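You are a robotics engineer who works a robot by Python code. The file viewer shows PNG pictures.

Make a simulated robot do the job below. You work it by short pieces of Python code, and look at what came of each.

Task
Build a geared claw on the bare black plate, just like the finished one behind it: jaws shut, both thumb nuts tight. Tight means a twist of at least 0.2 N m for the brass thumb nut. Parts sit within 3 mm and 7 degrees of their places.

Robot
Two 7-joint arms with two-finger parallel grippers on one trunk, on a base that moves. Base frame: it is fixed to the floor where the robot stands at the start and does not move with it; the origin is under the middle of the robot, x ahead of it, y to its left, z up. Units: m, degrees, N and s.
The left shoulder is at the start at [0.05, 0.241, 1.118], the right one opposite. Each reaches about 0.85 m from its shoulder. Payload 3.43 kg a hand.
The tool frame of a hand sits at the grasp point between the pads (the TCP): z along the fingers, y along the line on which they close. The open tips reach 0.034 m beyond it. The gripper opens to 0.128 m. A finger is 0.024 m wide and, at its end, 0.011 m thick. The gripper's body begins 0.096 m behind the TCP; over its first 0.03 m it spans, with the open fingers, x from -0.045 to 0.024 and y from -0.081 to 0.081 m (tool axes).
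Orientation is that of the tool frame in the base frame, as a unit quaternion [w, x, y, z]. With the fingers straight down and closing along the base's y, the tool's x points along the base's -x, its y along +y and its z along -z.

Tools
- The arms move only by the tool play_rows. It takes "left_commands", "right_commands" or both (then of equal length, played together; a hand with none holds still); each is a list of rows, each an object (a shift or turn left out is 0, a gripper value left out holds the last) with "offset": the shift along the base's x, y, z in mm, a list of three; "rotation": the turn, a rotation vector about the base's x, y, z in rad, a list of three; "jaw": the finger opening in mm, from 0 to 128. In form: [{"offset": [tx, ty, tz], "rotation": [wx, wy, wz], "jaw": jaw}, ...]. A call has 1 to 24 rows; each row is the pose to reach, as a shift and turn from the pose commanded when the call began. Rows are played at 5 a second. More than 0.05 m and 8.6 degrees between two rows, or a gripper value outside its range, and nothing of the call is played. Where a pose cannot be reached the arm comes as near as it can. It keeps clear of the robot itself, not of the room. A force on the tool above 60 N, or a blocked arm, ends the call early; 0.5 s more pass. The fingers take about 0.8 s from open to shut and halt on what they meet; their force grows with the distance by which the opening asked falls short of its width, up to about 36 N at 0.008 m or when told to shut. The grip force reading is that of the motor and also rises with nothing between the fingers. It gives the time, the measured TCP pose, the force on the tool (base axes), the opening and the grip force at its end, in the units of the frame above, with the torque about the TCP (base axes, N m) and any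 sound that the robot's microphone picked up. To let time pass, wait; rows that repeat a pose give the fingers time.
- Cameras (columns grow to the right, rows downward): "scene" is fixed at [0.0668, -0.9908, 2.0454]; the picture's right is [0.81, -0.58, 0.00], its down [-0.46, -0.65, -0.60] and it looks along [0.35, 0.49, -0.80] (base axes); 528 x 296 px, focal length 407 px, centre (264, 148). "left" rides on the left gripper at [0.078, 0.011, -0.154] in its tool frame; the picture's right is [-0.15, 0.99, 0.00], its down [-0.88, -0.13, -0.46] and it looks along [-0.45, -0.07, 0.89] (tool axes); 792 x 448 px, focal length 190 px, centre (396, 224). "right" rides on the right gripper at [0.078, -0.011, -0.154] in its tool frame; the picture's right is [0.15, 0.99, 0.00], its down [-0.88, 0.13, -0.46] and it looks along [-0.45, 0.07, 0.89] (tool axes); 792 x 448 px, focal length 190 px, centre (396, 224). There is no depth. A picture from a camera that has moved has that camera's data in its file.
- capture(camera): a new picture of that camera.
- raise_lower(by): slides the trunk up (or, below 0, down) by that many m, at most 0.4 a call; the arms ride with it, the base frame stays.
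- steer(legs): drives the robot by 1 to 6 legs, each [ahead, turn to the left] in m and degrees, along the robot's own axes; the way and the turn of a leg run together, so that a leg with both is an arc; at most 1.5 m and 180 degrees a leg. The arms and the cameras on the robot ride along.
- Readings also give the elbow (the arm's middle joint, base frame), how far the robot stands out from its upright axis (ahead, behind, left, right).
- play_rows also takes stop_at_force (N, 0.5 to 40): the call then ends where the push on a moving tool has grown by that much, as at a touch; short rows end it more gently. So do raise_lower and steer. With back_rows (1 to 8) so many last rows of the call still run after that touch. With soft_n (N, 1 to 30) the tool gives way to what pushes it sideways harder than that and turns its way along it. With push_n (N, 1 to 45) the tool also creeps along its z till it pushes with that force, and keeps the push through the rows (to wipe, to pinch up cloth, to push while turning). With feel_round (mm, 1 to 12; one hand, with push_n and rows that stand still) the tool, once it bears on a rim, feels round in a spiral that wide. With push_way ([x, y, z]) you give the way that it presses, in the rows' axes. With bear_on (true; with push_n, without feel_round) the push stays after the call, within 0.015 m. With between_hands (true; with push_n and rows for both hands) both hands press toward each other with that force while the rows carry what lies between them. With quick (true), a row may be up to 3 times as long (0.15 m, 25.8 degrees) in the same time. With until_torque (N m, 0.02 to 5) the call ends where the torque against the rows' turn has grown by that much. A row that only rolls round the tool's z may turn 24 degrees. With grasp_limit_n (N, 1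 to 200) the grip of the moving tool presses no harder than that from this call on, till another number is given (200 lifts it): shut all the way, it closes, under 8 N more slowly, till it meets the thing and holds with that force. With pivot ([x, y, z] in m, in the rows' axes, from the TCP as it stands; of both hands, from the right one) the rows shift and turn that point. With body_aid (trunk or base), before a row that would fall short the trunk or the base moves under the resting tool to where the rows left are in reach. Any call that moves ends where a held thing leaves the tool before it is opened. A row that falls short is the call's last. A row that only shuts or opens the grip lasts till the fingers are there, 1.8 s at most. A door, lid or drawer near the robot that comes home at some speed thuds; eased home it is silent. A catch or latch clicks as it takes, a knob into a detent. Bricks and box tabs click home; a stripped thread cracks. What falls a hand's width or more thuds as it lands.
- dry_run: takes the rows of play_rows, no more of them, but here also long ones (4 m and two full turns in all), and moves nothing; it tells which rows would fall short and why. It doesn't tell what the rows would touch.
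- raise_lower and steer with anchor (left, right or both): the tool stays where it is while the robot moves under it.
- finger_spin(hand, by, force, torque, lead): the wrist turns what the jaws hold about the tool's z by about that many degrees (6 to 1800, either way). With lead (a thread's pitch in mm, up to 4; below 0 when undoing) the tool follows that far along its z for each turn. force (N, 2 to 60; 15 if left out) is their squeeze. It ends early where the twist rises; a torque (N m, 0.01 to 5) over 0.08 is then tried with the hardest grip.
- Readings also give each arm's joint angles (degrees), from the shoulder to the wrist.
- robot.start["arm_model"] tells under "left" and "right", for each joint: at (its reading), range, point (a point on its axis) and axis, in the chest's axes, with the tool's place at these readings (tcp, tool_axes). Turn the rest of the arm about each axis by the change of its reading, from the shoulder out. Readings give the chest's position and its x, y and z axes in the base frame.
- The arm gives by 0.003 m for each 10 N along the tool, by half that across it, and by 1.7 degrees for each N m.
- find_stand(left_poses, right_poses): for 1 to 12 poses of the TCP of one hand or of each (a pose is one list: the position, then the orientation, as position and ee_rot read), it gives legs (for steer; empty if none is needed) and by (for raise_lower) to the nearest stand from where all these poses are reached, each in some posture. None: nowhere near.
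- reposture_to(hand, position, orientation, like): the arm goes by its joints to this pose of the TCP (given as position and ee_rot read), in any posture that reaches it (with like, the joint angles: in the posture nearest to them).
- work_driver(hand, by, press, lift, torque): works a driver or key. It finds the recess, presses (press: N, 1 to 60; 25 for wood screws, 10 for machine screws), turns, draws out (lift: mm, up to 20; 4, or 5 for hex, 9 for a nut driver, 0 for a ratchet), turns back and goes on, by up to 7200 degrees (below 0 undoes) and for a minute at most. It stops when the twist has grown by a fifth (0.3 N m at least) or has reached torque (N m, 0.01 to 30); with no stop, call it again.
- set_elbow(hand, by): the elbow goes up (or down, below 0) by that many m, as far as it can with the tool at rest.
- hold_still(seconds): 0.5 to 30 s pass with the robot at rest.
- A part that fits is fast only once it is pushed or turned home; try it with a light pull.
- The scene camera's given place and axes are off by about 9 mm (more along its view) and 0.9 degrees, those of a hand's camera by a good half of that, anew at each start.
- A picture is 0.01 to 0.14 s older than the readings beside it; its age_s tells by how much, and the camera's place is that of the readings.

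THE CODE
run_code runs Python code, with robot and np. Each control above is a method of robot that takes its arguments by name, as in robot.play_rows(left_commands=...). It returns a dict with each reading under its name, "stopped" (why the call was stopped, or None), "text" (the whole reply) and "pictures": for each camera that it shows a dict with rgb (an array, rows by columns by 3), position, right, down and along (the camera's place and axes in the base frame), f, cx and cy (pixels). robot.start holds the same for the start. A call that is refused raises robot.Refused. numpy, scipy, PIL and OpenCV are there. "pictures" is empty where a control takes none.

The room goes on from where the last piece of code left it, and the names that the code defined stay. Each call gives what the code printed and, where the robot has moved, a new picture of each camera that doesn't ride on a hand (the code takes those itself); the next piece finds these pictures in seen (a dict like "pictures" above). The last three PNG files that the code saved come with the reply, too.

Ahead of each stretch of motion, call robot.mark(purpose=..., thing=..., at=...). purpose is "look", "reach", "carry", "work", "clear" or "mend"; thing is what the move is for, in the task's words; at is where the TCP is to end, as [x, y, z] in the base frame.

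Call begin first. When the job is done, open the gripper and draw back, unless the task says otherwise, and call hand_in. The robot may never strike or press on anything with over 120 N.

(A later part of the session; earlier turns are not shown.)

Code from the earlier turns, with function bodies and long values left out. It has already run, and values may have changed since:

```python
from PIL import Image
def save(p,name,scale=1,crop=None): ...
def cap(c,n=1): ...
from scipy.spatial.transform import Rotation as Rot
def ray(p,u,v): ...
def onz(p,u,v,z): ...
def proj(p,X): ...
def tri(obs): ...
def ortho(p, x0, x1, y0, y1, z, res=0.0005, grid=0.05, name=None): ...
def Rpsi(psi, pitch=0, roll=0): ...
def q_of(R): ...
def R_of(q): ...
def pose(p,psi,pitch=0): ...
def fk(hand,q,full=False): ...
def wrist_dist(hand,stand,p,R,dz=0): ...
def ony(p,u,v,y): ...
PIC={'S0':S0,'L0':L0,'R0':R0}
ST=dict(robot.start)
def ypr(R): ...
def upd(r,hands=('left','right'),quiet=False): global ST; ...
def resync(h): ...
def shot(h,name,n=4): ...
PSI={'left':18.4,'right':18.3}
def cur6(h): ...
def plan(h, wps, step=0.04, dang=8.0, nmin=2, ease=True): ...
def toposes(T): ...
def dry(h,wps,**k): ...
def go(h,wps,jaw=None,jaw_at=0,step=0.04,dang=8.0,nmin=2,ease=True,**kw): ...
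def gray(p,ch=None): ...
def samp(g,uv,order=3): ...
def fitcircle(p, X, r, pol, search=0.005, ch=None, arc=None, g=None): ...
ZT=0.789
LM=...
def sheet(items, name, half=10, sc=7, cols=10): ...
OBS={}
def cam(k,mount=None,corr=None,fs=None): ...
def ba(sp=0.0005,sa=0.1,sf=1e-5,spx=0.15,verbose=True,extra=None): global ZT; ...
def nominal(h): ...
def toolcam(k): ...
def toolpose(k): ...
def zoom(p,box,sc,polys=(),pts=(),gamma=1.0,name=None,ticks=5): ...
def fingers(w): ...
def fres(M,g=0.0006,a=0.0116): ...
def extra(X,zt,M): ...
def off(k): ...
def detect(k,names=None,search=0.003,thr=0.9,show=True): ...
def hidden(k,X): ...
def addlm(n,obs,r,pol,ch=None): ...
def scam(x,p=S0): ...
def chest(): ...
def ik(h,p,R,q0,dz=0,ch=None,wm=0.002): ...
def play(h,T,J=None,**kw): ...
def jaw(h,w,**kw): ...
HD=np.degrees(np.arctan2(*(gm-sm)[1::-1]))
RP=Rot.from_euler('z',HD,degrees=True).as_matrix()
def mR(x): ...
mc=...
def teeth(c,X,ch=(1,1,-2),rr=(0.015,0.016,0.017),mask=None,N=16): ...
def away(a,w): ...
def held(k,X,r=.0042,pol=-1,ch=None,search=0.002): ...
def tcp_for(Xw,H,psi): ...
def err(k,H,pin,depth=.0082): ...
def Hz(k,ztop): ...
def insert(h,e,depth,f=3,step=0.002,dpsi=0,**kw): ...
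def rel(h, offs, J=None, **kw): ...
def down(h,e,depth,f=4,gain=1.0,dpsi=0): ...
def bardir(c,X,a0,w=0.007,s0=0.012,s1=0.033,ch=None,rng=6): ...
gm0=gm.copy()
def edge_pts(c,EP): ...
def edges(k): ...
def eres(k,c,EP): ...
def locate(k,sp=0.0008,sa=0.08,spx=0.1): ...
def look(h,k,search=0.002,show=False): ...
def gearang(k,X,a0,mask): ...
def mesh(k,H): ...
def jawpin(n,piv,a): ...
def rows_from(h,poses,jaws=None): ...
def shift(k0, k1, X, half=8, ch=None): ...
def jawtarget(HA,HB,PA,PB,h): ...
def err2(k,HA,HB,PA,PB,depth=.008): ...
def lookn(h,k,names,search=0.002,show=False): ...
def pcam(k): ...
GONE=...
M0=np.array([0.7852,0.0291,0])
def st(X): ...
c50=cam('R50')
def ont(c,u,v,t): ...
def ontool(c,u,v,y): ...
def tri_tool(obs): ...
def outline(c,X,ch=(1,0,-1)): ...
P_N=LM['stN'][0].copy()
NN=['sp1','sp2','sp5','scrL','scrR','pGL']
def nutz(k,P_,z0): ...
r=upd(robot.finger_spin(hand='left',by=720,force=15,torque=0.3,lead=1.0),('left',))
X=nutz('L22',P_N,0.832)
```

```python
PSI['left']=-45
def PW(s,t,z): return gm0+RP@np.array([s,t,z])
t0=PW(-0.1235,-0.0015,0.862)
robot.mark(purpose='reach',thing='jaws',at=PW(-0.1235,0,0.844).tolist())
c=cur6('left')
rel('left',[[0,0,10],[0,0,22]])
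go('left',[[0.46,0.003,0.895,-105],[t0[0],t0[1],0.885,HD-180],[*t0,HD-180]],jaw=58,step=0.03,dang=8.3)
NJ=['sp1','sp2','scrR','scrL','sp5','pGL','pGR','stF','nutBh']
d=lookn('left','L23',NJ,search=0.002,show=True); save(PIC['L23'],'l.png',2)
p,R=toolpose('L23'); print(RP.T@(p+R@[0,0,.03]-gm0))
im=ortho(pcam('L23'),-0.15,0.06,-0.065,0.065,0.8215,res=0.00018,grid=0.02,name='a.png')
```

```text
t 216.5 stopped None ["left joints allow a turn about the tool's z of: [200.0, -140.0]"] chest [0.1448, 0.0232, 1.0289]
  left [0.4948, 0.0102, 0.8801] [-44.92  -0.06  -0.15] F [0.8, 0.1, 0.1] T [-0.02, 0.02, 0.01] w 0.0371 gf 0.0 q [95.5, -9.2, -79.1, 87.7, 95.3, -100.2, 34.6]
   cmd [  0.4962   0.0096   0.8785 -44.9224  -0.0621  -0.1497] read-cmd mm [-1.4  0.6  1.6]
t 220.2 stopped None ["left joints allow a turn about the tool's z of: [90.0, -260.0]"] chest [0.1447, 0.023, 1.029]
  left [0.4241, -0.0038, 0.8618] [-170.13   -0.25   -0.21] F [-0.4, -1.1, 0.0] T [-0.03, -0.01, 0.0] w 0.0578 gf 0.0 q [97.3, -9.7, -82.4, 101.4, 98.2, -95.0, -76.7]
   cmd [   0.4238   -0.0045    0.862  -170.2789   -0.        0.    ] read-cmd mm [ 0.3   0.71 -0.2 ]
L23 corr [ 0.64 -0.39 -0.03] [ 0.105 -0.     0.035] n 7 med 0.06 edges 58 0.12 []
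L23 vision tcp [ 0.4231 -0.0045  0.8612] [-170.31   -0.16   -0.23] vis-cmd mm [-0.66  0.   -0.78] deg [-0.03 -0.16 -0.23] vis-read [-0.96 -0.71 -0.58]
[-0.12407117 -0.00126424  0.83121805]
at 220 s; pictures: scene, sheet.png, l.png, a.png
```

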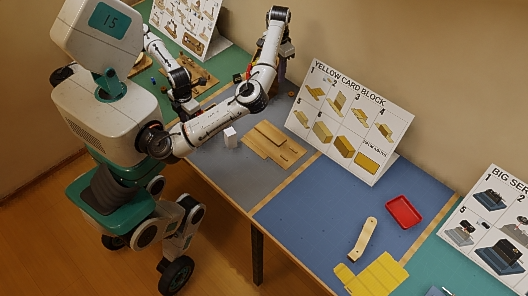

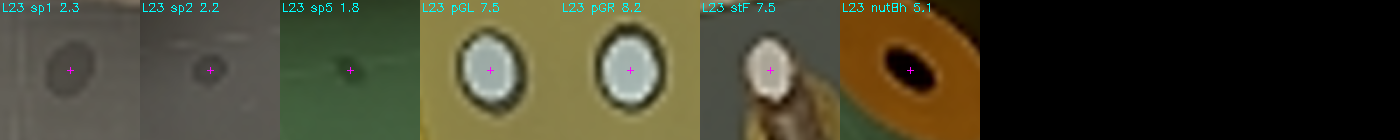

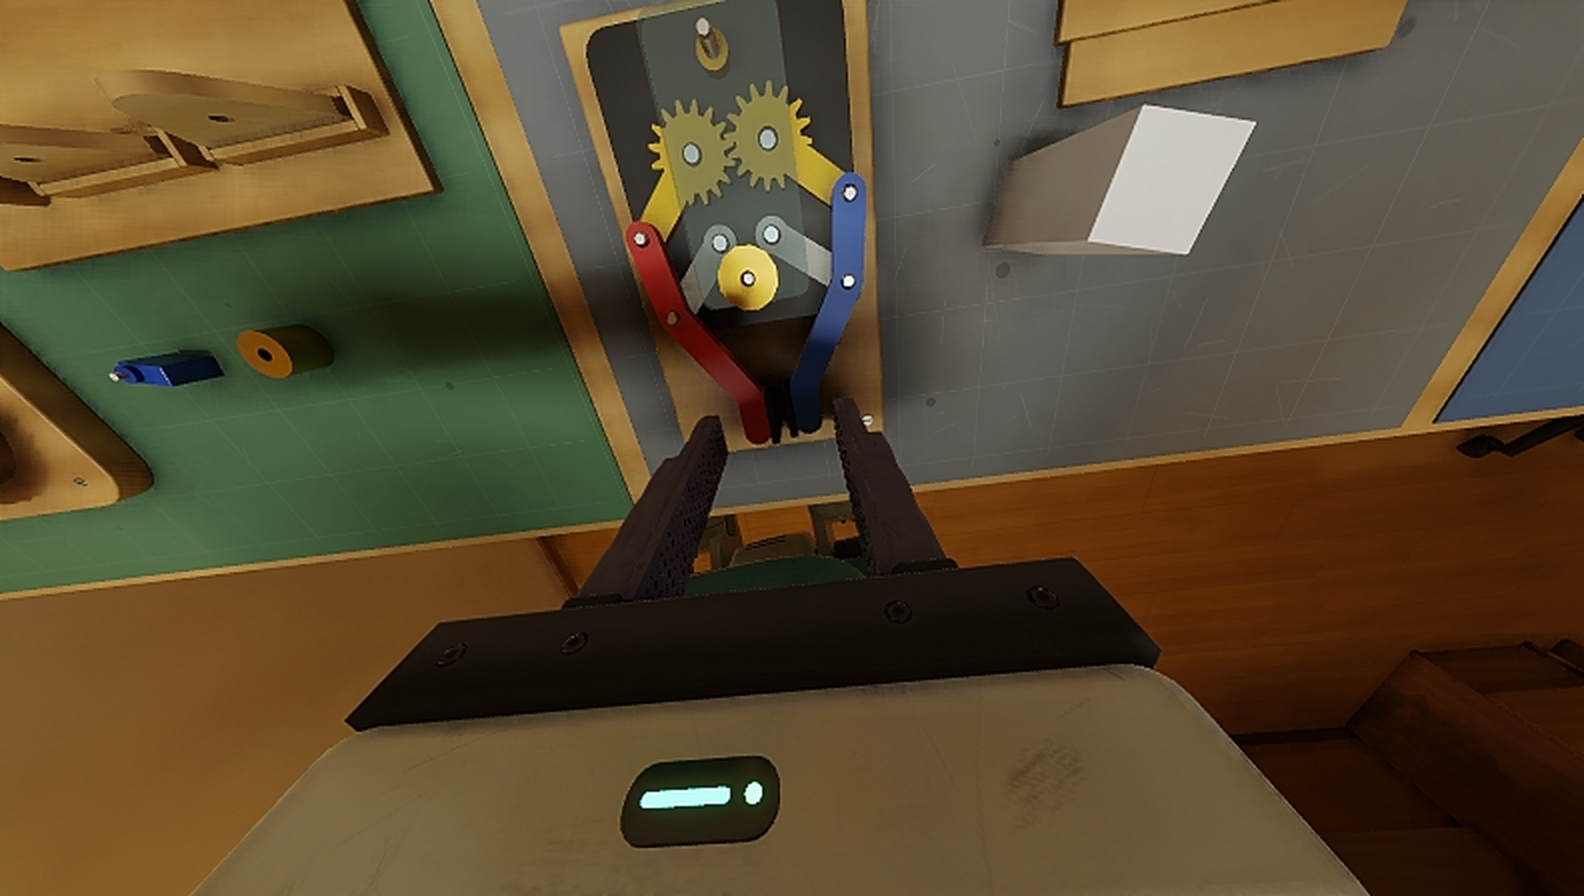

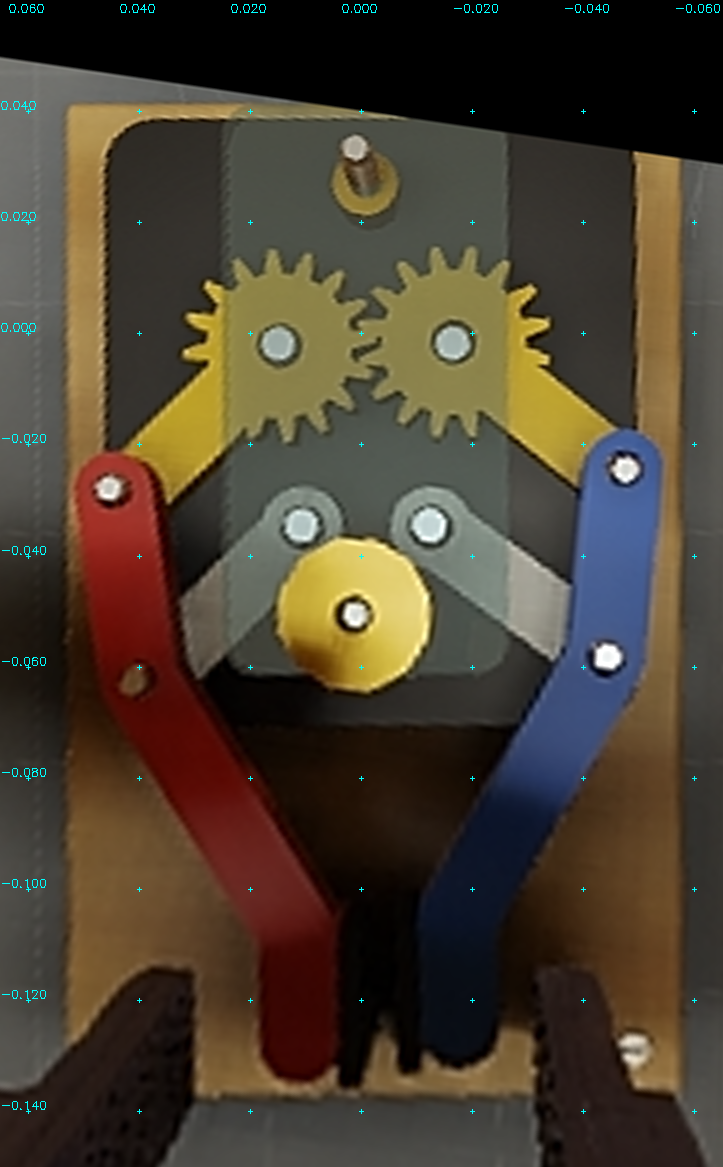

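```python
def prel(ds,dt,dz): v=RP@np.array([ds,dt,dz]); return [v[0],v[1],v[2]]
rel('left',[prel(.5,.6,-6),prel(1,1.1,-12),prel(1,1.1,-16)],J=[None,None,54],stop_at_force=5)
d=lookn('left','L24',NJ,search=0.002); p,R=toolpose('L24'); q=RP.T@(p+R@[0,0,.03]-gm0); print(q)
robot.mark(purpose='work',thing='jaws (shut them)',at=PW(-0.127,0,0.845).tolist())
dt=-q[1]*700
rel('left',[prel(0,dt,0),prel(-.5,dt,0),prel(-1.5,dt,0),prel(-2.7,dt,0),prel(-3.6,dt,0),prel(-4,dt,0)],J=[47,43,39,35,30,30],grasp_limit_n=5)
d=lookn('left','L25',NJ,search=0.002); p,R=toolpose('L25'); q=RP.T@(p+R@[0,0,.03]-gm0); print(q)
im=ortho(pcam('L25'),-0.15,0.06,-0.065,0.065,0.8215,res=0.00018,grid=0.02); Image.fromarray((255*(im/255.)**.6).astype(np.uint8)).save('a.png')
def jawpins(k,g0=((-28,44.3),(-62,40),(-28,-44.3),(-62,-40)),search=.003):
    c=pcam(k); out=[]
    for (s,t),ch in zip(g0,[(-1,1,0)]*2+[(1,0,-1)]*2):
        out.append((fitcircle(c,[s/1000,t/1000,0.8228],.0031,1,search,ch=ch)[2][:2]*1000).round(1))
    print('redA,redB,bluA,bluB',out); return out
jawpins('L25')
```

```text
t 221.5 stopped None ["left joints allow a turn about the tool's z of: [90.0, -260.0]"] chest [0.1447, 0.0231, 1.029]
  left [0.4252, -0.0035, 0.8464] [-170.13   -0.24   -0.09] F [0.4, -0.7, 0.4] T [0.0, 0.04, 0.01] w 0.0542 gf 0.2 q [95.9, -9.4, -84.1, 102.1, 96.6, -93.8, -76.5]
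   cmd [   0.4246   -0.0033    0.846  -170.2789   -0.        0.    ] read-cmd mm [ 0.6  -0.24  0.4 ]
L24 corr [ 0.4  -1.13 -0.51] [ 0.173 -0.021 -0.034] n 6 med 0.05 edges 48 0.1 []
L24 vision tcp [ 0.4237 -0.0034  0.8466] [-170.2    -0.18   -0.2 ] vis-cmd mm [-0.92 -0.11  0.61] deg [ 0.08 -0.18 -0.2 ] vis-read [-1.52  0.13  0.21]
[-0.12333367 -0.00024976  0.81661478]
t 228.4 stopped None ["left joints allow a turn about the tool's z of: [90.0, -260.0]"] chest [0.1446, 0.0231, 1.029]
  left [0.4206, -0.0039, 0.8466] [-170.24   -0.24   -0.09] F [-0.8, -1.0, 0.2] T [0.02, -0.02, -0.05] w 0.0363 gf 4.5 q [95.9, -9.4, -84.0, 102.8, 96.6, -93.7, -76.0]
   cmd [   0.4206   -0.0038    0.846  -170.2789   -0.        0.    ] read-cmd mm [-0.03 -0.14  0.6 ]
L25 corr [-0.58 -1.46 -0.1 ] [ 0.12  -0.034  0.072] n 7 med 0.05 edges 49 0.1 []
L25 vision tcp [ 0.4199 -0.0034  0.8465] [-170.34   -0.16   -0.19] vis-cmd mm [-0.69  0.32  0.54] deg [-0.06 -0.16 -0.19] vis-read [-0.66  0.46 -0.06]
[-0.12704533  0.00030409  0.81653928]
redA,redB,bluA,bluB [array([-29.3,  42.9]), array([-63.4,  38.8]), array([-26.8, -45. ]), array([-60.6, -40.3])]
at 230 s; pictures: scene, a.png
```

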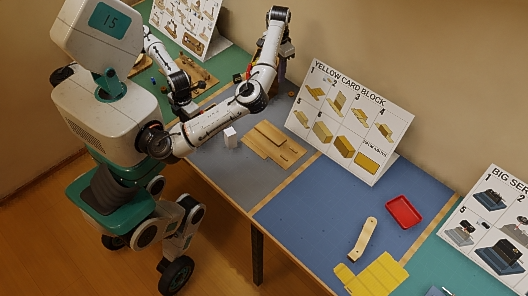

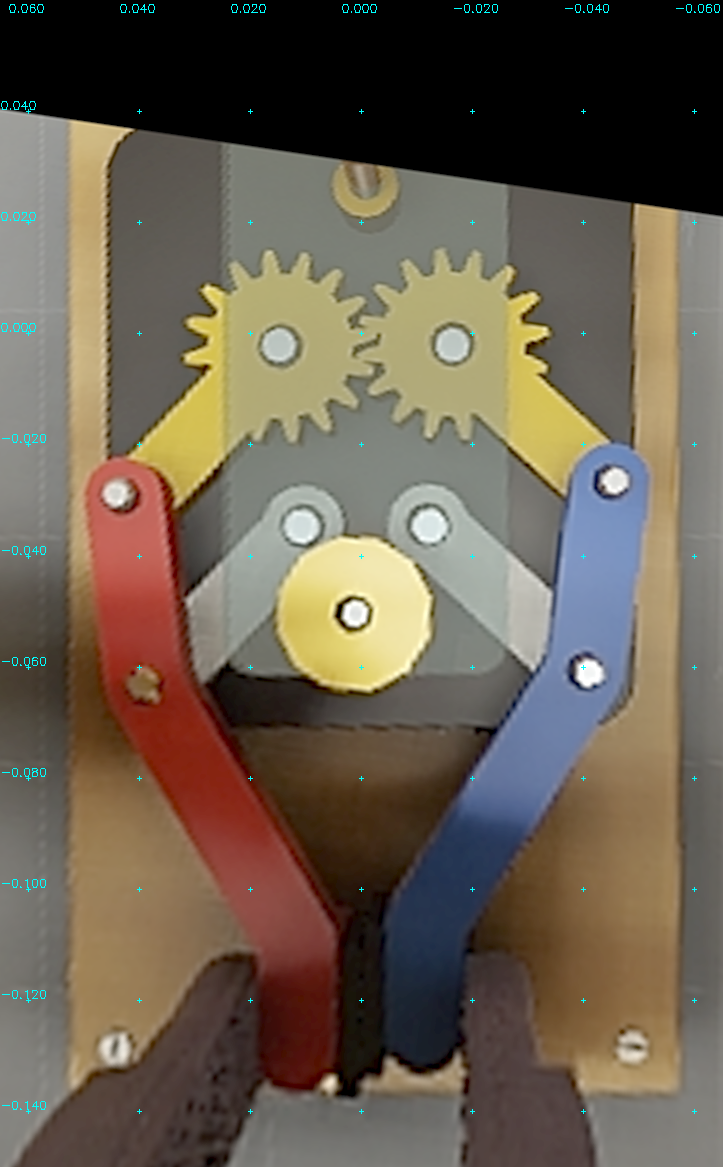

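```python
robot.mark(purpose='clear',thing='jaws',at=[0.42,0.2,0.95])
jaw('left',50,grasp_limit_n=200)
d=lookn('left','L26',NJ,search=0.002); jp=jawpins('L26')
im=ortho(pcam('L26'),-0.15,0.06,-0.065,0.065,0.8215,res=0.00018,grid=0.02); im=(255*(im/255.)**.6).astype(np.uint8)
im2=ortho(mc,-0.15,0.06,-0.065,0.065,0.0081,res=0.00018,grid=0.02)
Image.fromarray(np.hstack([im,im2])).save('a.png')
print([(fitcircle(mc,[s/1000,t/1000,0.0094],.0031,1,.003,ch=ch)[2][:2]*1000).round(1) for (s,t),ch in zip(((-28,44.3),(-62,40),(-28,-44.3),(-62,-40)),[(-1,1,0)]*2+[(1,0,-1)]*2)])
print(gearang('L26',LM['pGL'][0],HD+135,lambda th:away(145,50)(th)&away(-80,45)(th))-HD,gearang('L26',LM['pGR'][0],HD-135,lambda th:away(-125,50)(th)&away(100,45)(th))-HD)
```

```text
t 231.2 stopped None ["left joints allow a turn about the tool's z of: [90.0, -260.0]"] chest [0.1447, 0.0231, 1.029]
  left [0.4207, -0.0038, 0.8466] [-170.24   -0.24   -0.09] F [-0.3, 0.8, 0.2] T [-0.01, -0.01, -0.01] w 0.0497 gf 0.1 q [95.9, -9.4, -84.0, 102.8, 96.6, -93.8, -76.0]
L26 corr [-0.58 -1.46  0.02] [ 0.11  -0.031  0.071] n 6 med 0.04 edges 49 0.11 []
L26 vision tcp [ 0.42   -0.0033  0.8466] [-170.36   -0.15   -0.19] vis-cmd mm [-0.62  0.43  0.57] deg [-0.08 -0.15 -0.19] vis-read [-0.69  0.47 -0.03]
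redA,redB,bluA,bluB [array([-29.2,  42.8]), array([-63.5,  38.7]), array([-26.8, -45.1]), array([-60.7, -40.3])]
[array([-27.7,  43.9]), array([-61.7,  39.8]), array([-27.8, -43.9]), array([-61.4, -40. ])]
{14: np.float64(19.0), 15: np.float64(23.1), 16: np.float64(34.7), 17: np.float64(16.4), 18: np.float64(13.1)}
{14: np.float64(11.7), 15: np.float64(17.6), 16: np.float64(34.6), 17: np.float64(21.7), 18: np.float64(17.0)}
136.30916568571277 -132.69882248412898
at 231 s; pictures: scene, a.png
```

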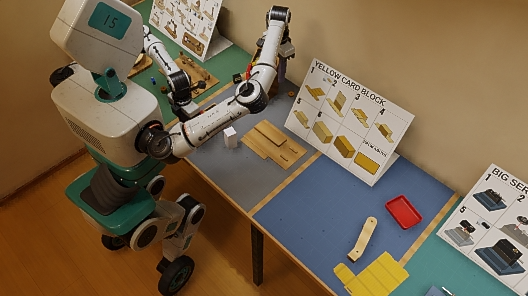

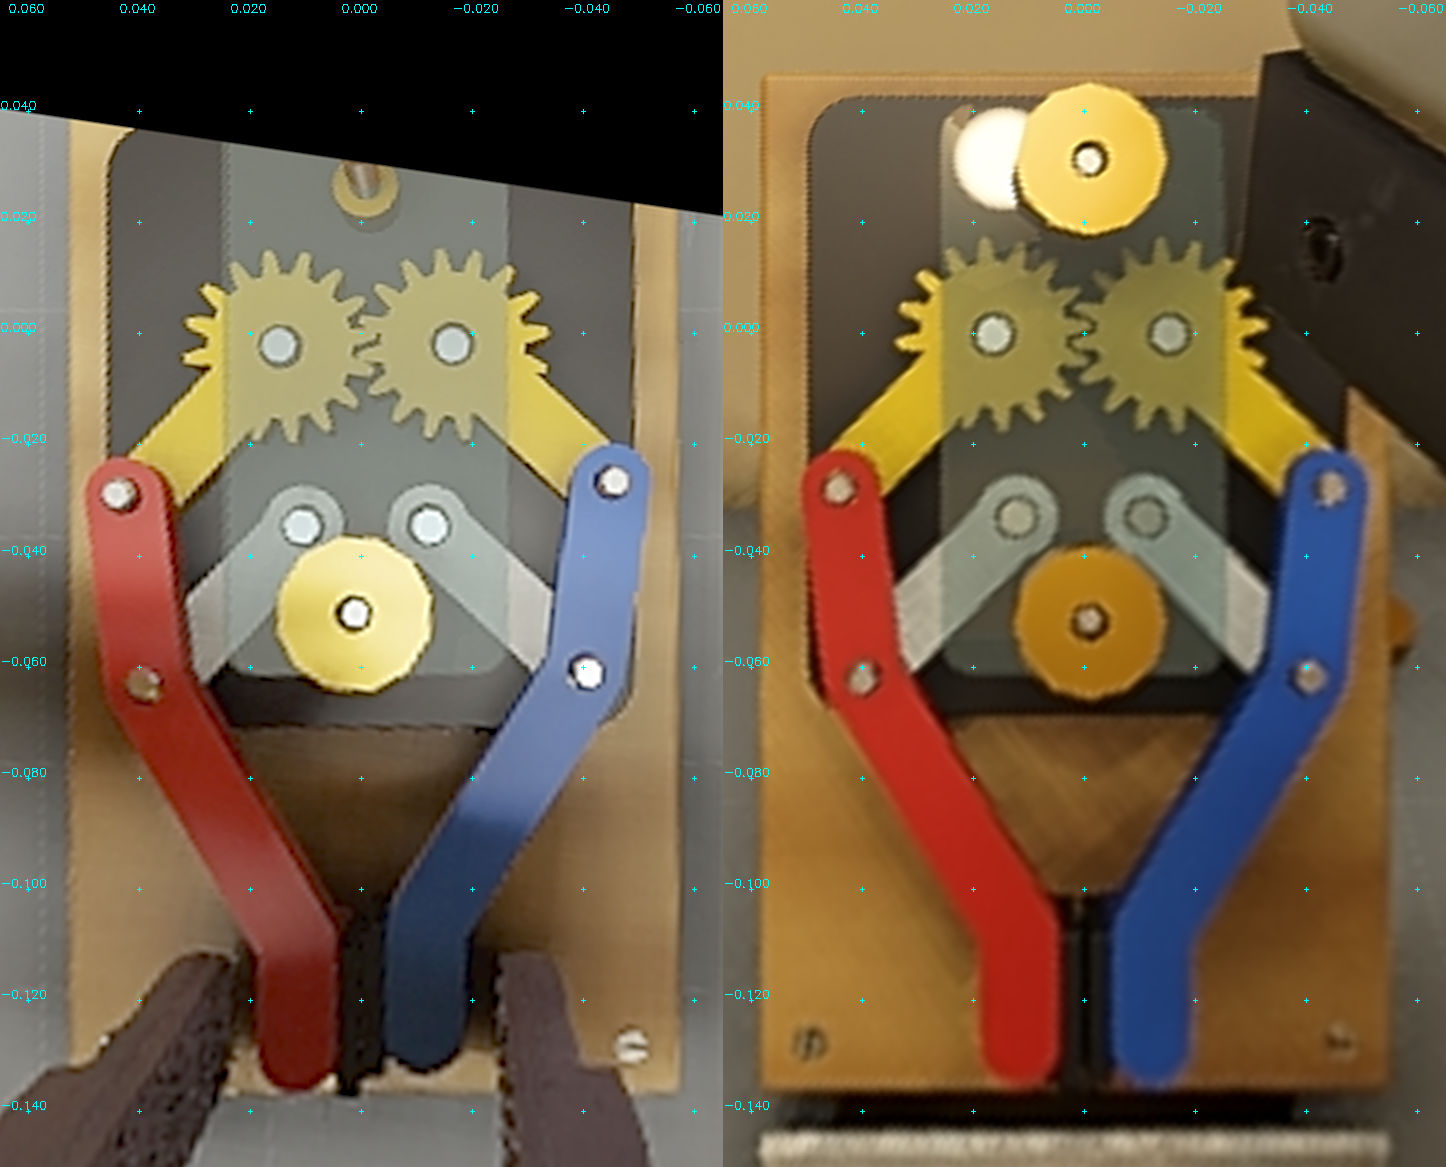

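```python
c=cur6('left')
robot.mark(purpose='clear',thing='jaws',at=[0.43,0.22,0.96])
go('left',[[c[0],c[1],0.93,c[3]],[0.43,0.08,0.955,-150],[0.43,0.22,0.96,-110]],step=0.04)
qa=np.array(ST['right_joint angles'])
def MW(s,t,z): return M0+RP@np.array([s,t,z])
for hd in (29,32,35):
    ch=(np.array([0.1445,0.023,1.029]),Rot.from_euler('z',hd,degrees=True).as_matrix())
    print(hd)
    for p_ in [MW(.04,-.12,.945),MW(.086,-.105,.93),MW(.086,-.098,.88),MW(.0822,-.0976,.821)]:
        print('  ',p_.round(3),ik('right',p_,Rpsi(0),qa,ch=ch))
    print('  stud',ik('right',[.575,.023,.86],Rpsi(0),qa,ch=ch))
```

```text
t 233.9 stopped None ["left joints allow a turn about the tool's z of: [130.0, -250.0]"] chest [0.1447, 0.023, 1.029]
  left [0.4305, 0.2196, 0.9608] [-110.11   -0.09    0.07] F [0.1, 0.4, -0.4] T [0.01, 0.05, 0.05] w 0.0497 gf 0.0 q [109.7, 31.7, -77.8, 115.3, 115.3, -102.4, -40.3]
   cmd [   0.43    0.22    0.96 -110.     -0.      0.  ] read-cmd mm [ 0.5 -0.4  0.8]
29
   [ 0.845 -0.082  0.945] (array([ 120.,   42., -122.,   52.,  -67.,   96., -147.]), np.float64(0.0), np.float64(19.0))
   [ 0.888 -0.06   0.93 ] (array([ 108.,   28., -115.,   21.,  -69.,   99., -160.]), np.float64(0.1), np.float64(12.2))
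   [ 0.887 -0.053  0.88 ] (array([ 105.,   32., -112.,   31.,  -71.,   93., -154.]), np.float64(0.0), np.float64(18.0))
   [ 0.883 -0.053  0.821] (array([  99.,   36., -107.,   39.,  -76.,   88., -150.]), np.float64(0.0), np.float64(22.0))
  stud (array([ 120.,   51., -112.,  121.,  -73.,   83.,  -86.]), np.float64(0.0), np.float64(22.9))
32
   [ 0.845 -0.082  0.945] (array([ 123.,   48., -123.,   56.,  -68.,   96., -145.]), np.float64(0.0), np.float64(18.6))
   [ 0.888 -0.06   0.93 ] (array([ 113.,   36., -119.,   33.,  -68.,   97., -155.]), np.float64(0.0), np.float64(17.1))
   [ 0.887 -0.053  0.88 ] (array([ 108.,   40., -115.,   40.,  -71.,   92., -151.]), np.float64(0.0), np.float64(21.4))
   [ 0.883 -0.053  0.821] (array([ 101.,   43., -110.,   46.,  -76.,   87., -147.]), np.float64(0.0), np.float64(24.7))
  stud (array([ 121.,   56., -112.,  124.,  -73.,   84.,  -84.]), np.float64(0.0), np.float64(20.1))
35
   [ 0.845 -0.082  0.945] (array([ 126.,   54., -124.,   61.,  -71.,   97., -143.]), np.float64(0.0), np.float64(17.8))
   [ 0.888 -0.06   0.93 ] (array([ 116.,   43., -120.,   40.,  -69.,   97., -152.]), np.float64(0.0), np.float64(18.3))
   [ 0.887 -0.053  0.88 ] (array([ 110.,   46., -116.,   46.,  -72.,   92., -148.]), np.float64(0.0), np.float64(23.1))
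   [ 0.883 -0.053  0.821] (array([ 103.,   50., -111.,   51.,  -77.,   87., -145.]), np.float64(0.0), np.float64(26.8))
  stud (array([ 123.,   61., -113.,  127.,  -74.,   86.,  -83.]), np.float64(0.0), np.float64(17.4))
at 234 s; pictures: scene
```

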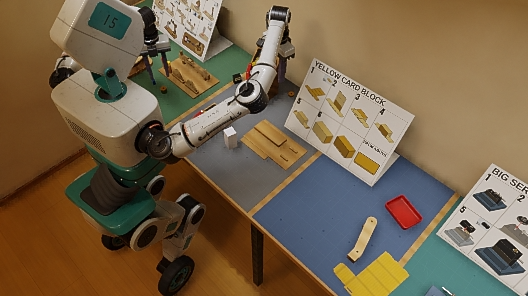

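```python
robot.mark(purpose='reach',thing='far brass thumb nut',at=[0.883,-0.053,0.821])
r=upd(robot.steer(legs=[[0,13.7]],anchor='right')); resync('left'); resync('right'); PSI['left']=-96; print(ST['robot x, y, heading'])
print(st(ST['right_position']))
wps=[[*MW(.03,-.118,.955),0],[*MW(.084,-.118,.945),0]]
print([st(t[:3]) for t in plan('right',wps,0.025)])
if not r['stopped']:
    go('right',wps,step=0.025,jaw=38)
    shot('right','R51',6); detect('R51',['nutF'],search=.004); d=locate('R51'); save(PIC['R51'],'r.png',2); print(st(toolpose('R51')[0]))
    shot('scene','S4',6); save(PIC['S4'],'s.png',8,(220,0,370,130))
```

```text
t 236.7 stopped None [] chest [0.1448, 0.0231, 1.029]
  left [0.3751, 0.2825, 0.9623] [-96.49   0.02  -0.32] F [-0.3, 0.6, 0.1] T [0.01, 0.02, 0.01] w 0.0497 gf 0.1 q [109.4, 31.5, -77.5, 114.9, 115.3, -102.8, -40.3]
  right [0.7731, -0.0894, 1.0079] [-0.    0.23  0.11] F [0.1, 1.1, 0.9] T [0.0, 0.05, 0.02] w 0.0398 gf 0.1 q [123.7, 57.8, -100.6, 74.3, -77.6, 112.0, -130.7]
[0.1481, 0.023, 31.9]
[-0.0319 -0.1148  1.0079]
[array([-0.0225, -0.1152,  1.0001]), array([-0.0049, -0.116 ,  0.9866]), array([ 0.0135, -0.1167,  0.9742]), array([ 0.0328, -0.1173,  0.9632]), array([ 0.0531, -0.1177,  0.954 ]), array([ 0.0742, -0.118 ,  0.9471]), array([ 0.084, -0.118,  0.945])]
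t 238.4 stopped None ["right joints allow a turn about the tool's z of: [330.0, -10.0]"] chest [0.1447, 0.023, 1.029]
  right [0.8866, -0.0745, 0.9441] [0.11 0.   0.11] F [0.0, -0.3, -0.4] T [0.0, -0.03, 0.02] w 0.0398 gf 0.1 q [109.5, 38.4, -102.2, 31.5, -82.1, 102.9, -155.7]
   cmd [ 0.8879 -0.073   0.945   0.     -0.      0.    ] read-cmd mm [-1.32 -1.48 -0.9 ]
R51 corr [ 0.07 -0.36 -0.03] [-0.019 -0.003 -0.005] n 1 med 0.0 edges 0  []
R51 vision tcp [ 0.8868 -0.074   0.9451] [0.19 0.19 0.1 ] vis-cmd mm [-1.09 -1.    0.14] deg [0.19 0.19 0.1 ] vis-read [0.23 0.48 1.04]
[ 0.0828 -0.1188  0.9451]
at 238 s; pictures: scene, sheet.png, r.png, s.png
```

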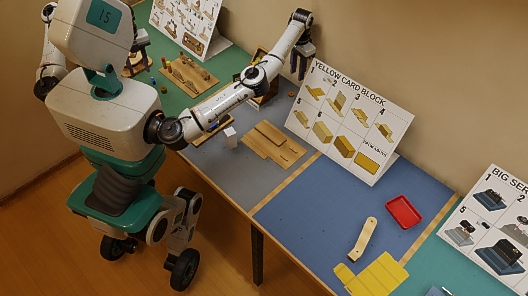

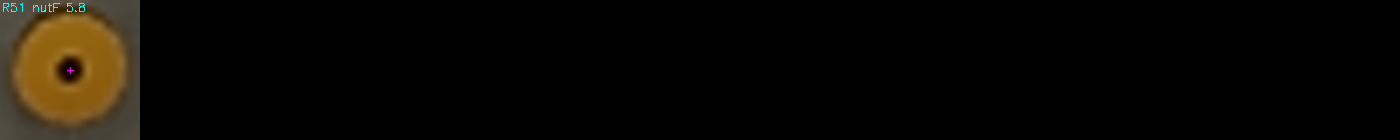

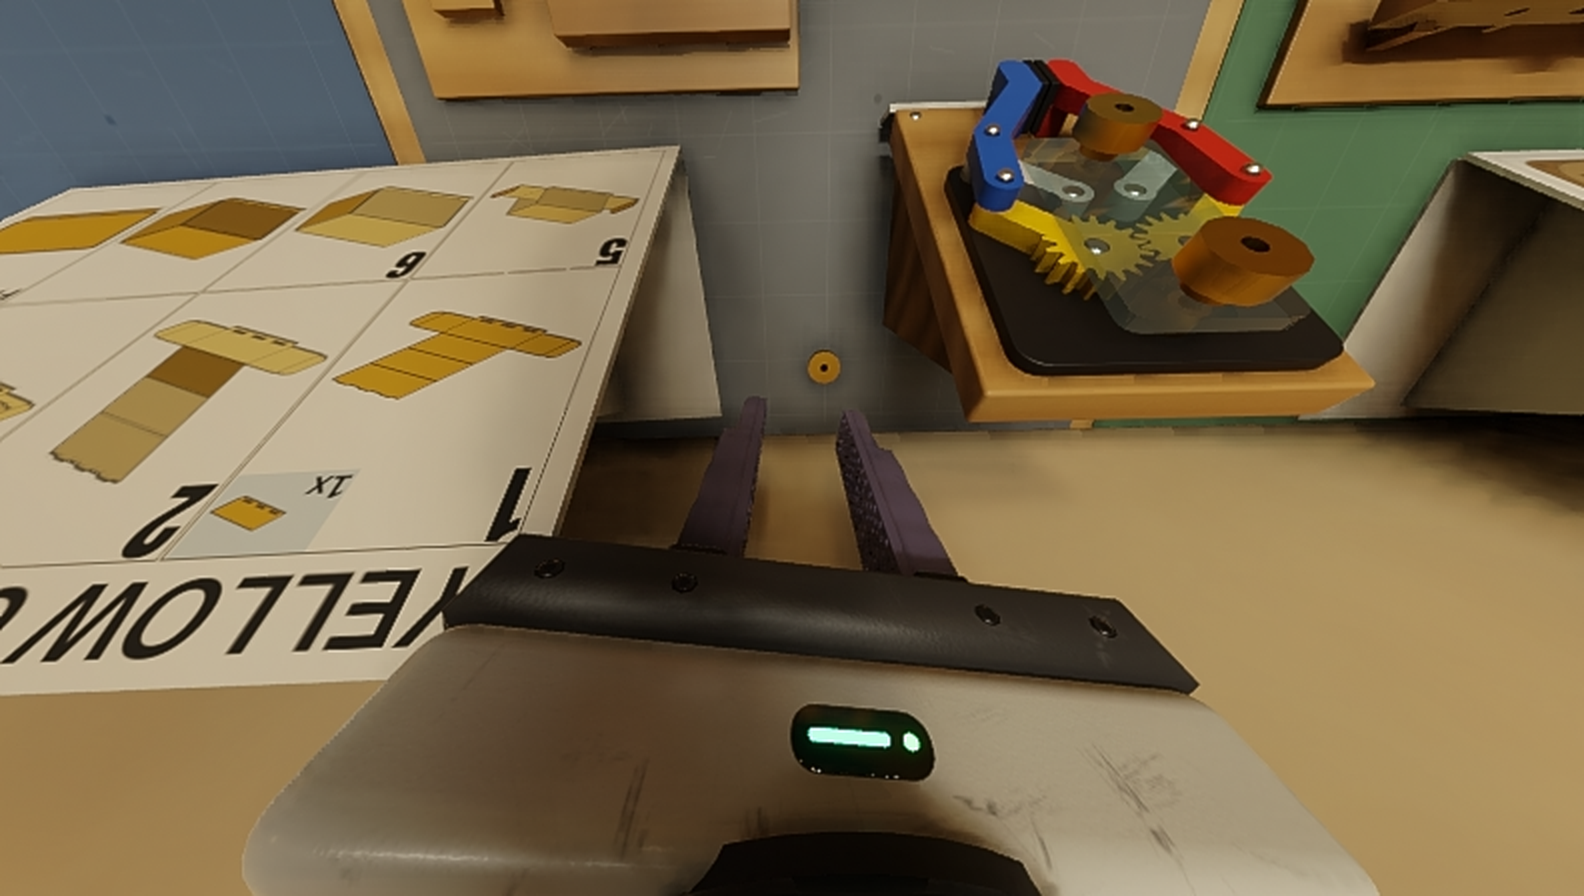

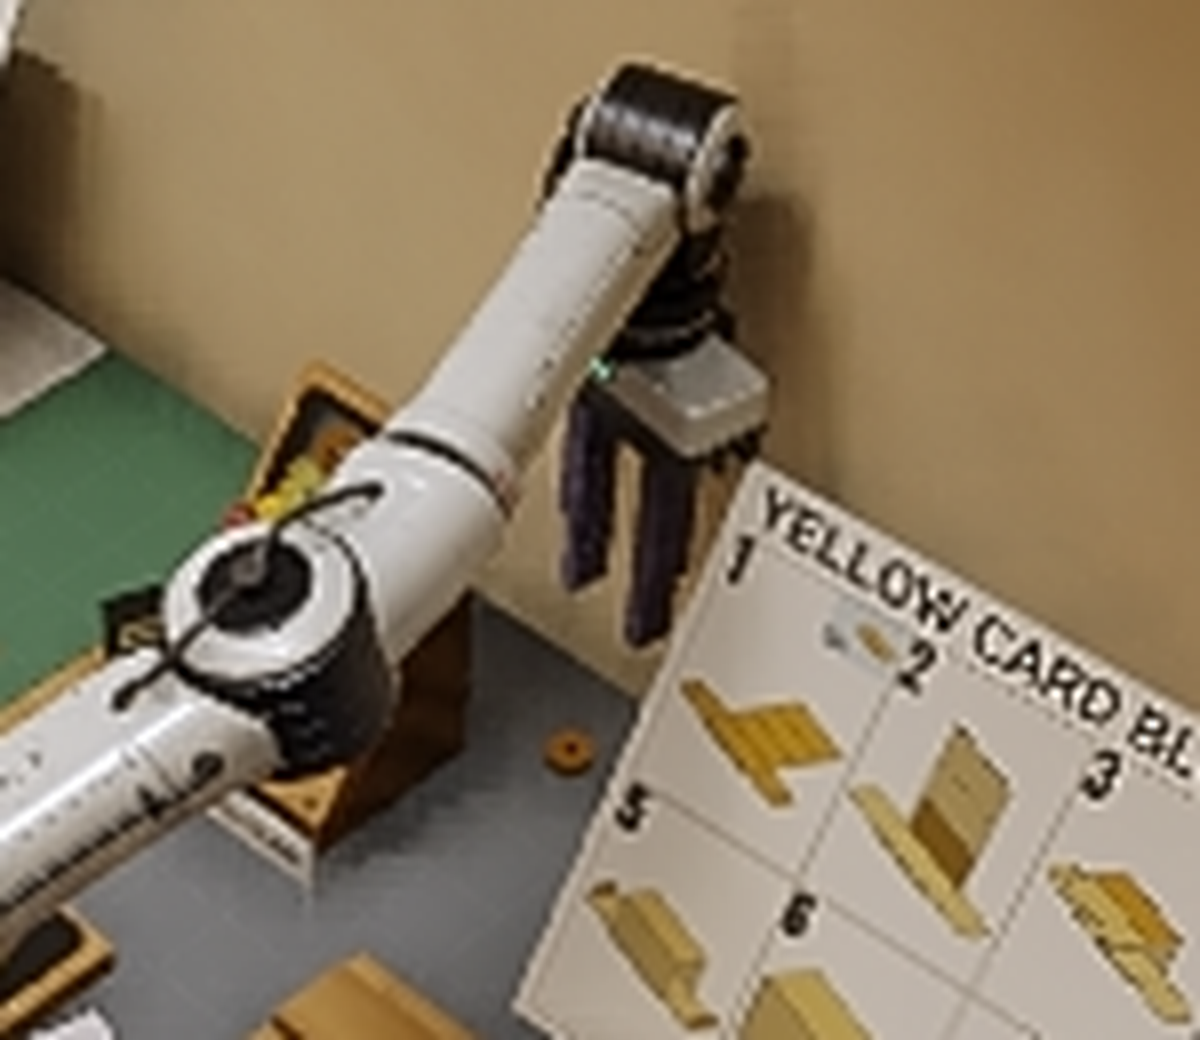

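```python
c51=cam('R51')
print('board top-left front',st(tri([(c51,1375/2,382/2),(cam('R8'),1417/2,542/2),(c50,1096/2,539/2)])[0]))
print('right front/back',ont(c51,985/2,396/2,-0.06),ont(c51,970/2,421/2,-0.06),'left back',ont(c51,1312/2,414/2,0.06))
print('wall',st(onz(c51,800/2,436/2,ZT)),'sign edge',ont(c51,553/2,533/2,-0.193),ont(c51,684/2,148/2,-0.193),st(onz(c51,722/2,416/2,ZT+.003)))
print('nut',st(onz(c51,*OBS[('R51','nutF')],0.7958)), outline(c51,LM['nutF'][0]))
```

```text
board top-left front [0.0409 0.0609 0.9851]
right front/back [ 0.0432 -0.06    0.9819] [ 0.0548 -0.06    0.9754] left back [0.0543 0.06   0.9764]
wall [ 0.1493 -0.1176  0.7818] sign edge [ 0.0705 -0.193   1.0141] [-0.0657 -0.193   0.783 ] [ 0.1266 -0.1871  0.7848]
r 0.01281 {8: np.float64(0.01), 10: np.float64(0.01), 12: np.float64(0.02), 14: np.float64(0.02), 16: np.float64(0.01)}
nut [ 0.0823 -0.0976  0.7958] 28.394540149906547
at 238 s; pictures: none, as the robot has not moved
```

```python
dd=d*[.7,.7,0,0,.7,.7]+[0,0,.001,0,0,0]
wps=[np.r_[MW(.085,-.100,.915),-1.5,0,0]-dd,np.r_[MW(.085,-.099,.85),-1.5,0,0]-dd,np.r_[MW(.0825,-.0976,.838),-1.5,0,0]-dd]
r=go('right',wps,step=0.008,stop_at_force=6)
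shot('right','R52'); detect('R52',['nutF'],search=.004,show=False); d=locate('R52'); print(st(toolpose('R52')[0]))
nF=LM['nutF'][0].copy(); nF[2]=0.7958
if not r['stopped']:
    tgt=np.r_[nF[:2],0.8205,-1.5,0,0]-d*[1,1,1,0,.5,.5]
    r=go('right',[tgt+[0,0,.012,0,0,0],tgt],step=0.005,stop_at_force=6)
    shot('right','R53'); detect('R53',['nutF'],search=.004,show=False); d=locate('R53'); p,R=toolpose('R53'); H=held('R53',R.T@(nF-p),r=.0032,ch=(1,0,-1)); print(H*1000)
    save(PIC['R53'],'r.png',2)
else: save(PIC['R52'],'r.png',2)
```

```text
t 243.5 stopped None ["right joints allow a turn about the tool's z of: [320.0, -20.0]"] chest [0.1446, 0.0231, 1.029]
  right [0.8829, -0.0523, 0.8376] [-1.26 -0.11 -0.12] F [-0.4, 0.0, 0.4] T [0.01, 0.0, -0.03] w 0.0398 gf 0.1 q [99.2, 43.0, -101.3, 43.8, -81.7, 91.6, -146.4]
   cmd [ 0.8838 -0.0525  0.837  -1.5    -0.1302 -0.0718] read-cmd mm [-0.86  0.17  0.6 ]
R52 corr [ 0.58 -0.97  0.16] [-0.033 -0.022 -0.015] n 1 med 0.01 edges 0  []
R52 vision tcp [ 0.8841 -0.0527  0.8374] [-1.3  -0.22 -0.03] vis-cmd mm [ 0.36 -0.25  0.44] deg [ 0.2  -0.09  0.04] vis-read [ 1.22 -0.42 -0.16]
[ 0.0837 -0.0973  0.8374]
t 244.9 stopped None ["right joints allow a turn about the tool's z of: [320.0, -20.0]"] chest [0.1447, 0.0231, 1.029]
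  right [0.8825, -0.0526, 0.821] [-1.38 -0.11 -0.12] F [0.0, 0.2, -0.6] T [0.02, -0.02, 0.03] w 0.0398 gf 0.1 q [97.6, 43.6, -101.3, 44.9, -81.8, 89.8, -145.9]
   cmd [ 0.8824 -0.053   0.8201 -1.5     0.0471 -0.0194] read-cmd mm [0.14 0.39 0.94]
R53 corr [ 0.64 -0.66  0.22] [-0.02  -0.023 -0.011] n 1 med 0.01 edges 0  []
R53 vision tcp [ 0.883  -0.0534  0.8213] [-1.31 -0.1  -0.03] vis-cmd mm [ 0.64 -0.44  1.22] deg [ 0.19 -0.15 -0.01] vis-read [ 0.5  -0.83  0.27]
[ 0.17544706  0.22594134 25.47491226]
at 245 s; pictures: scene, r.png
```

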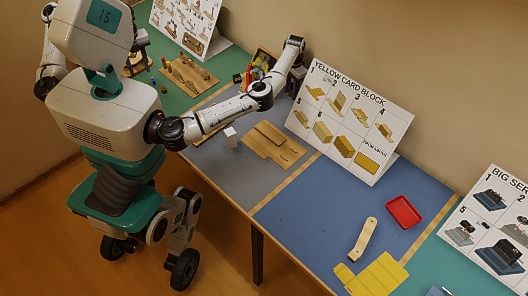

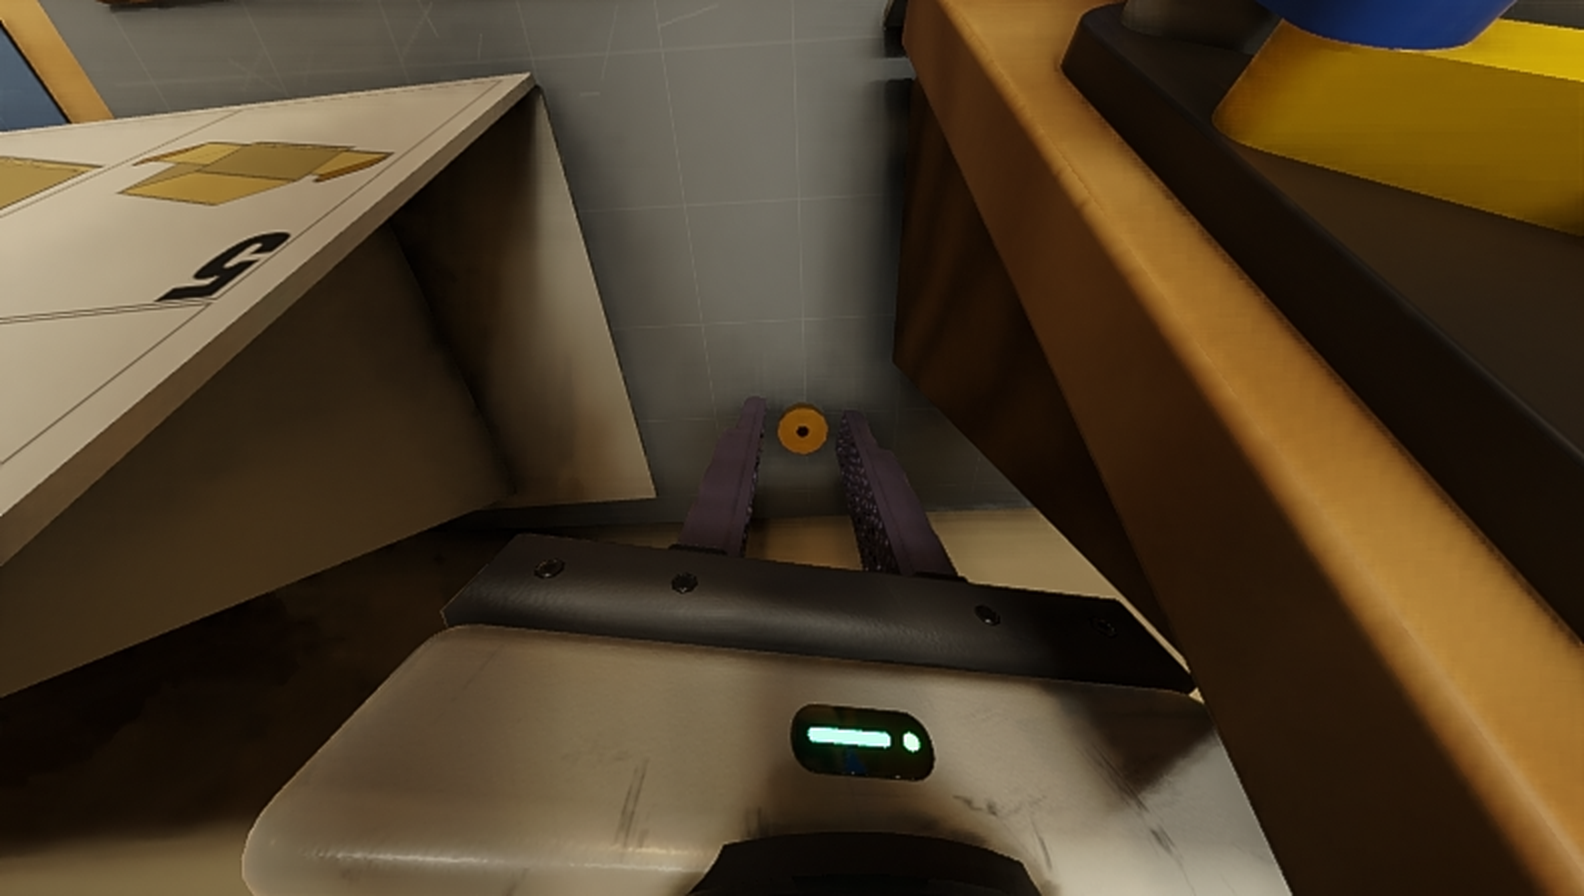

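```python
jaw('right',0); GONE.add('nutF')
shot('right','R54'); H=held('R54',H,r=.0032,ch=(1,0,-1)); print(H*1000)
P_F=LM['stF'][0].copy()
tgt=tcp_for(P_F+[0,0,.014+.004],H,-5)-np.array([0,0,.0012,0,0,0])
robot.mark(purpose='carry',thing='far brass thumb nut',at=[tgt[0],tgt[1],0.863])
assert 0.02<ST['right_gripper_width']<0.027
r=go('right',[[*MW(.0845,-.099,.84),-1.5],[*MW(.085,-.099,.915),-1.5],[*MW(.084,-.114,.945),-1.5]],step=0.014)
if not r['stopped']:
    wps=[[*MW(.0,-.122,.955),-2],[*MW(-.14,-.12,.95),-3],tgt+[0,0,.06,0,0,0],tgt]
    print([st(t[:3]).round(3).tolist() for t in plan('right',wps,0.033)])
    go('right',wps,step=0.033)
    NF=['sp1','sp2','sp5','scrL','scrR','pGL','pGR','pLL','pLR','stN']
    d=lookn('right','R55',NF,search=0.0025,show=True); print(held('R55',H,r=.0032,ch=(1,0,-1))*1000); e=err('R55',H,P_F,.014)
    save(PIC['R55'],'r.png',2)
```

```text
t 245.7 stopped None ["right joints allow a turn about the tool's z of: [320.0, -20.0]"] chest [0.1447, 0.0231, 1.029]
  right [0.8825, -0.0526, 0.8209] [-1.26 -0.11 -0.12] F [-0.5, 0.2, 0.9] T [0.02, -0.01, 0.01] w 0.0236 gf 36.1 q [97.5, 43.6, -101.3, 44.9, -81.8, 89.8, -145.9]
[ 0.0600487   0.02267986 25.47491226]
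t 248.4 stopped None ["right joints allow a turn about the tool's z of: [320.0, -10.0]"] chest [0.1447, 0.0231, 1.029]
  right [0.8868, -0.0701, 0.944] [-1.26 -0.11 -0.12] F [-1.0, -0.3, 0.5] T [0.01, 0.03, -0.01] w 0.0236 gf 36.1 q [108.8, 37.2, -100.3, 29.7, -83.6, 103.8, -154.7]
   cmd [ 0.8872 -0.0691  0.945  -1.5    -0.      0.    ] read-cmd mm [-0.44 -1.02 -1.  ]
[[0.067, -0.116, 0.947], [0.035, -0.118, 0.95], [0.004, -0.12, 0.952], [-0.028, -0.121, 0.953], [-0.059, -0.121, 0.953], [-0.091, -0.119, 0.952], [-0.12, -0.108, 0.95], [-0.145, -0.089, 0.947], [-0.164, -0.064, 0.944], [-0.178, -0.036, 0.94], [-0.191, -0.008, 0.932], [-0.202, 0.016, 0.915], [-0.208, 0.028, 0.887], [-0.208, 0.03, 0.873]]
t 251.6 stopped None ["right joints allow a turn about the tool's z of: [260.0, -90.0]"] chest [0.1445, 0.0233, 1.0289]
  right [0.5757, 0.0238, 0.8721] [-4.93 -0.11 -0.  ] F [-0.1, -0.3, -0.3] T [0.01, -0.03, 0.01] w 0.0236 gf 36.3 q [115.1, 57.3, -102.8, 123.1, -74.1, 89.9, -78.6]
   cmd [ 0.5748  0.0229  0.8731 -5.     -0.      0.    ] read-cmd mm [ 0.91  0.85 -0.96]
R55 corr [0.6  1.35 0.2 ] [ 0.012 -0.018 -0.049] n 10 med 0.04 edges 51 0.29 []
R55 vision tcp [0.5757 0.0225 0.8729] [-4.95 -0.05  0.02] vis-cmd mm [ 0.87 -0.41 -0.12] deg [ 0.05 -0.05  0.02] vis-read [-0.04 -1.26  0.84]
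[-0.0150872   0.06445266 25.47491226]
hole bottom - pin top (mm) [ 0.83 -0.4   2.68]
at 252 s; pictures: scene, sheet.png, r.png
```

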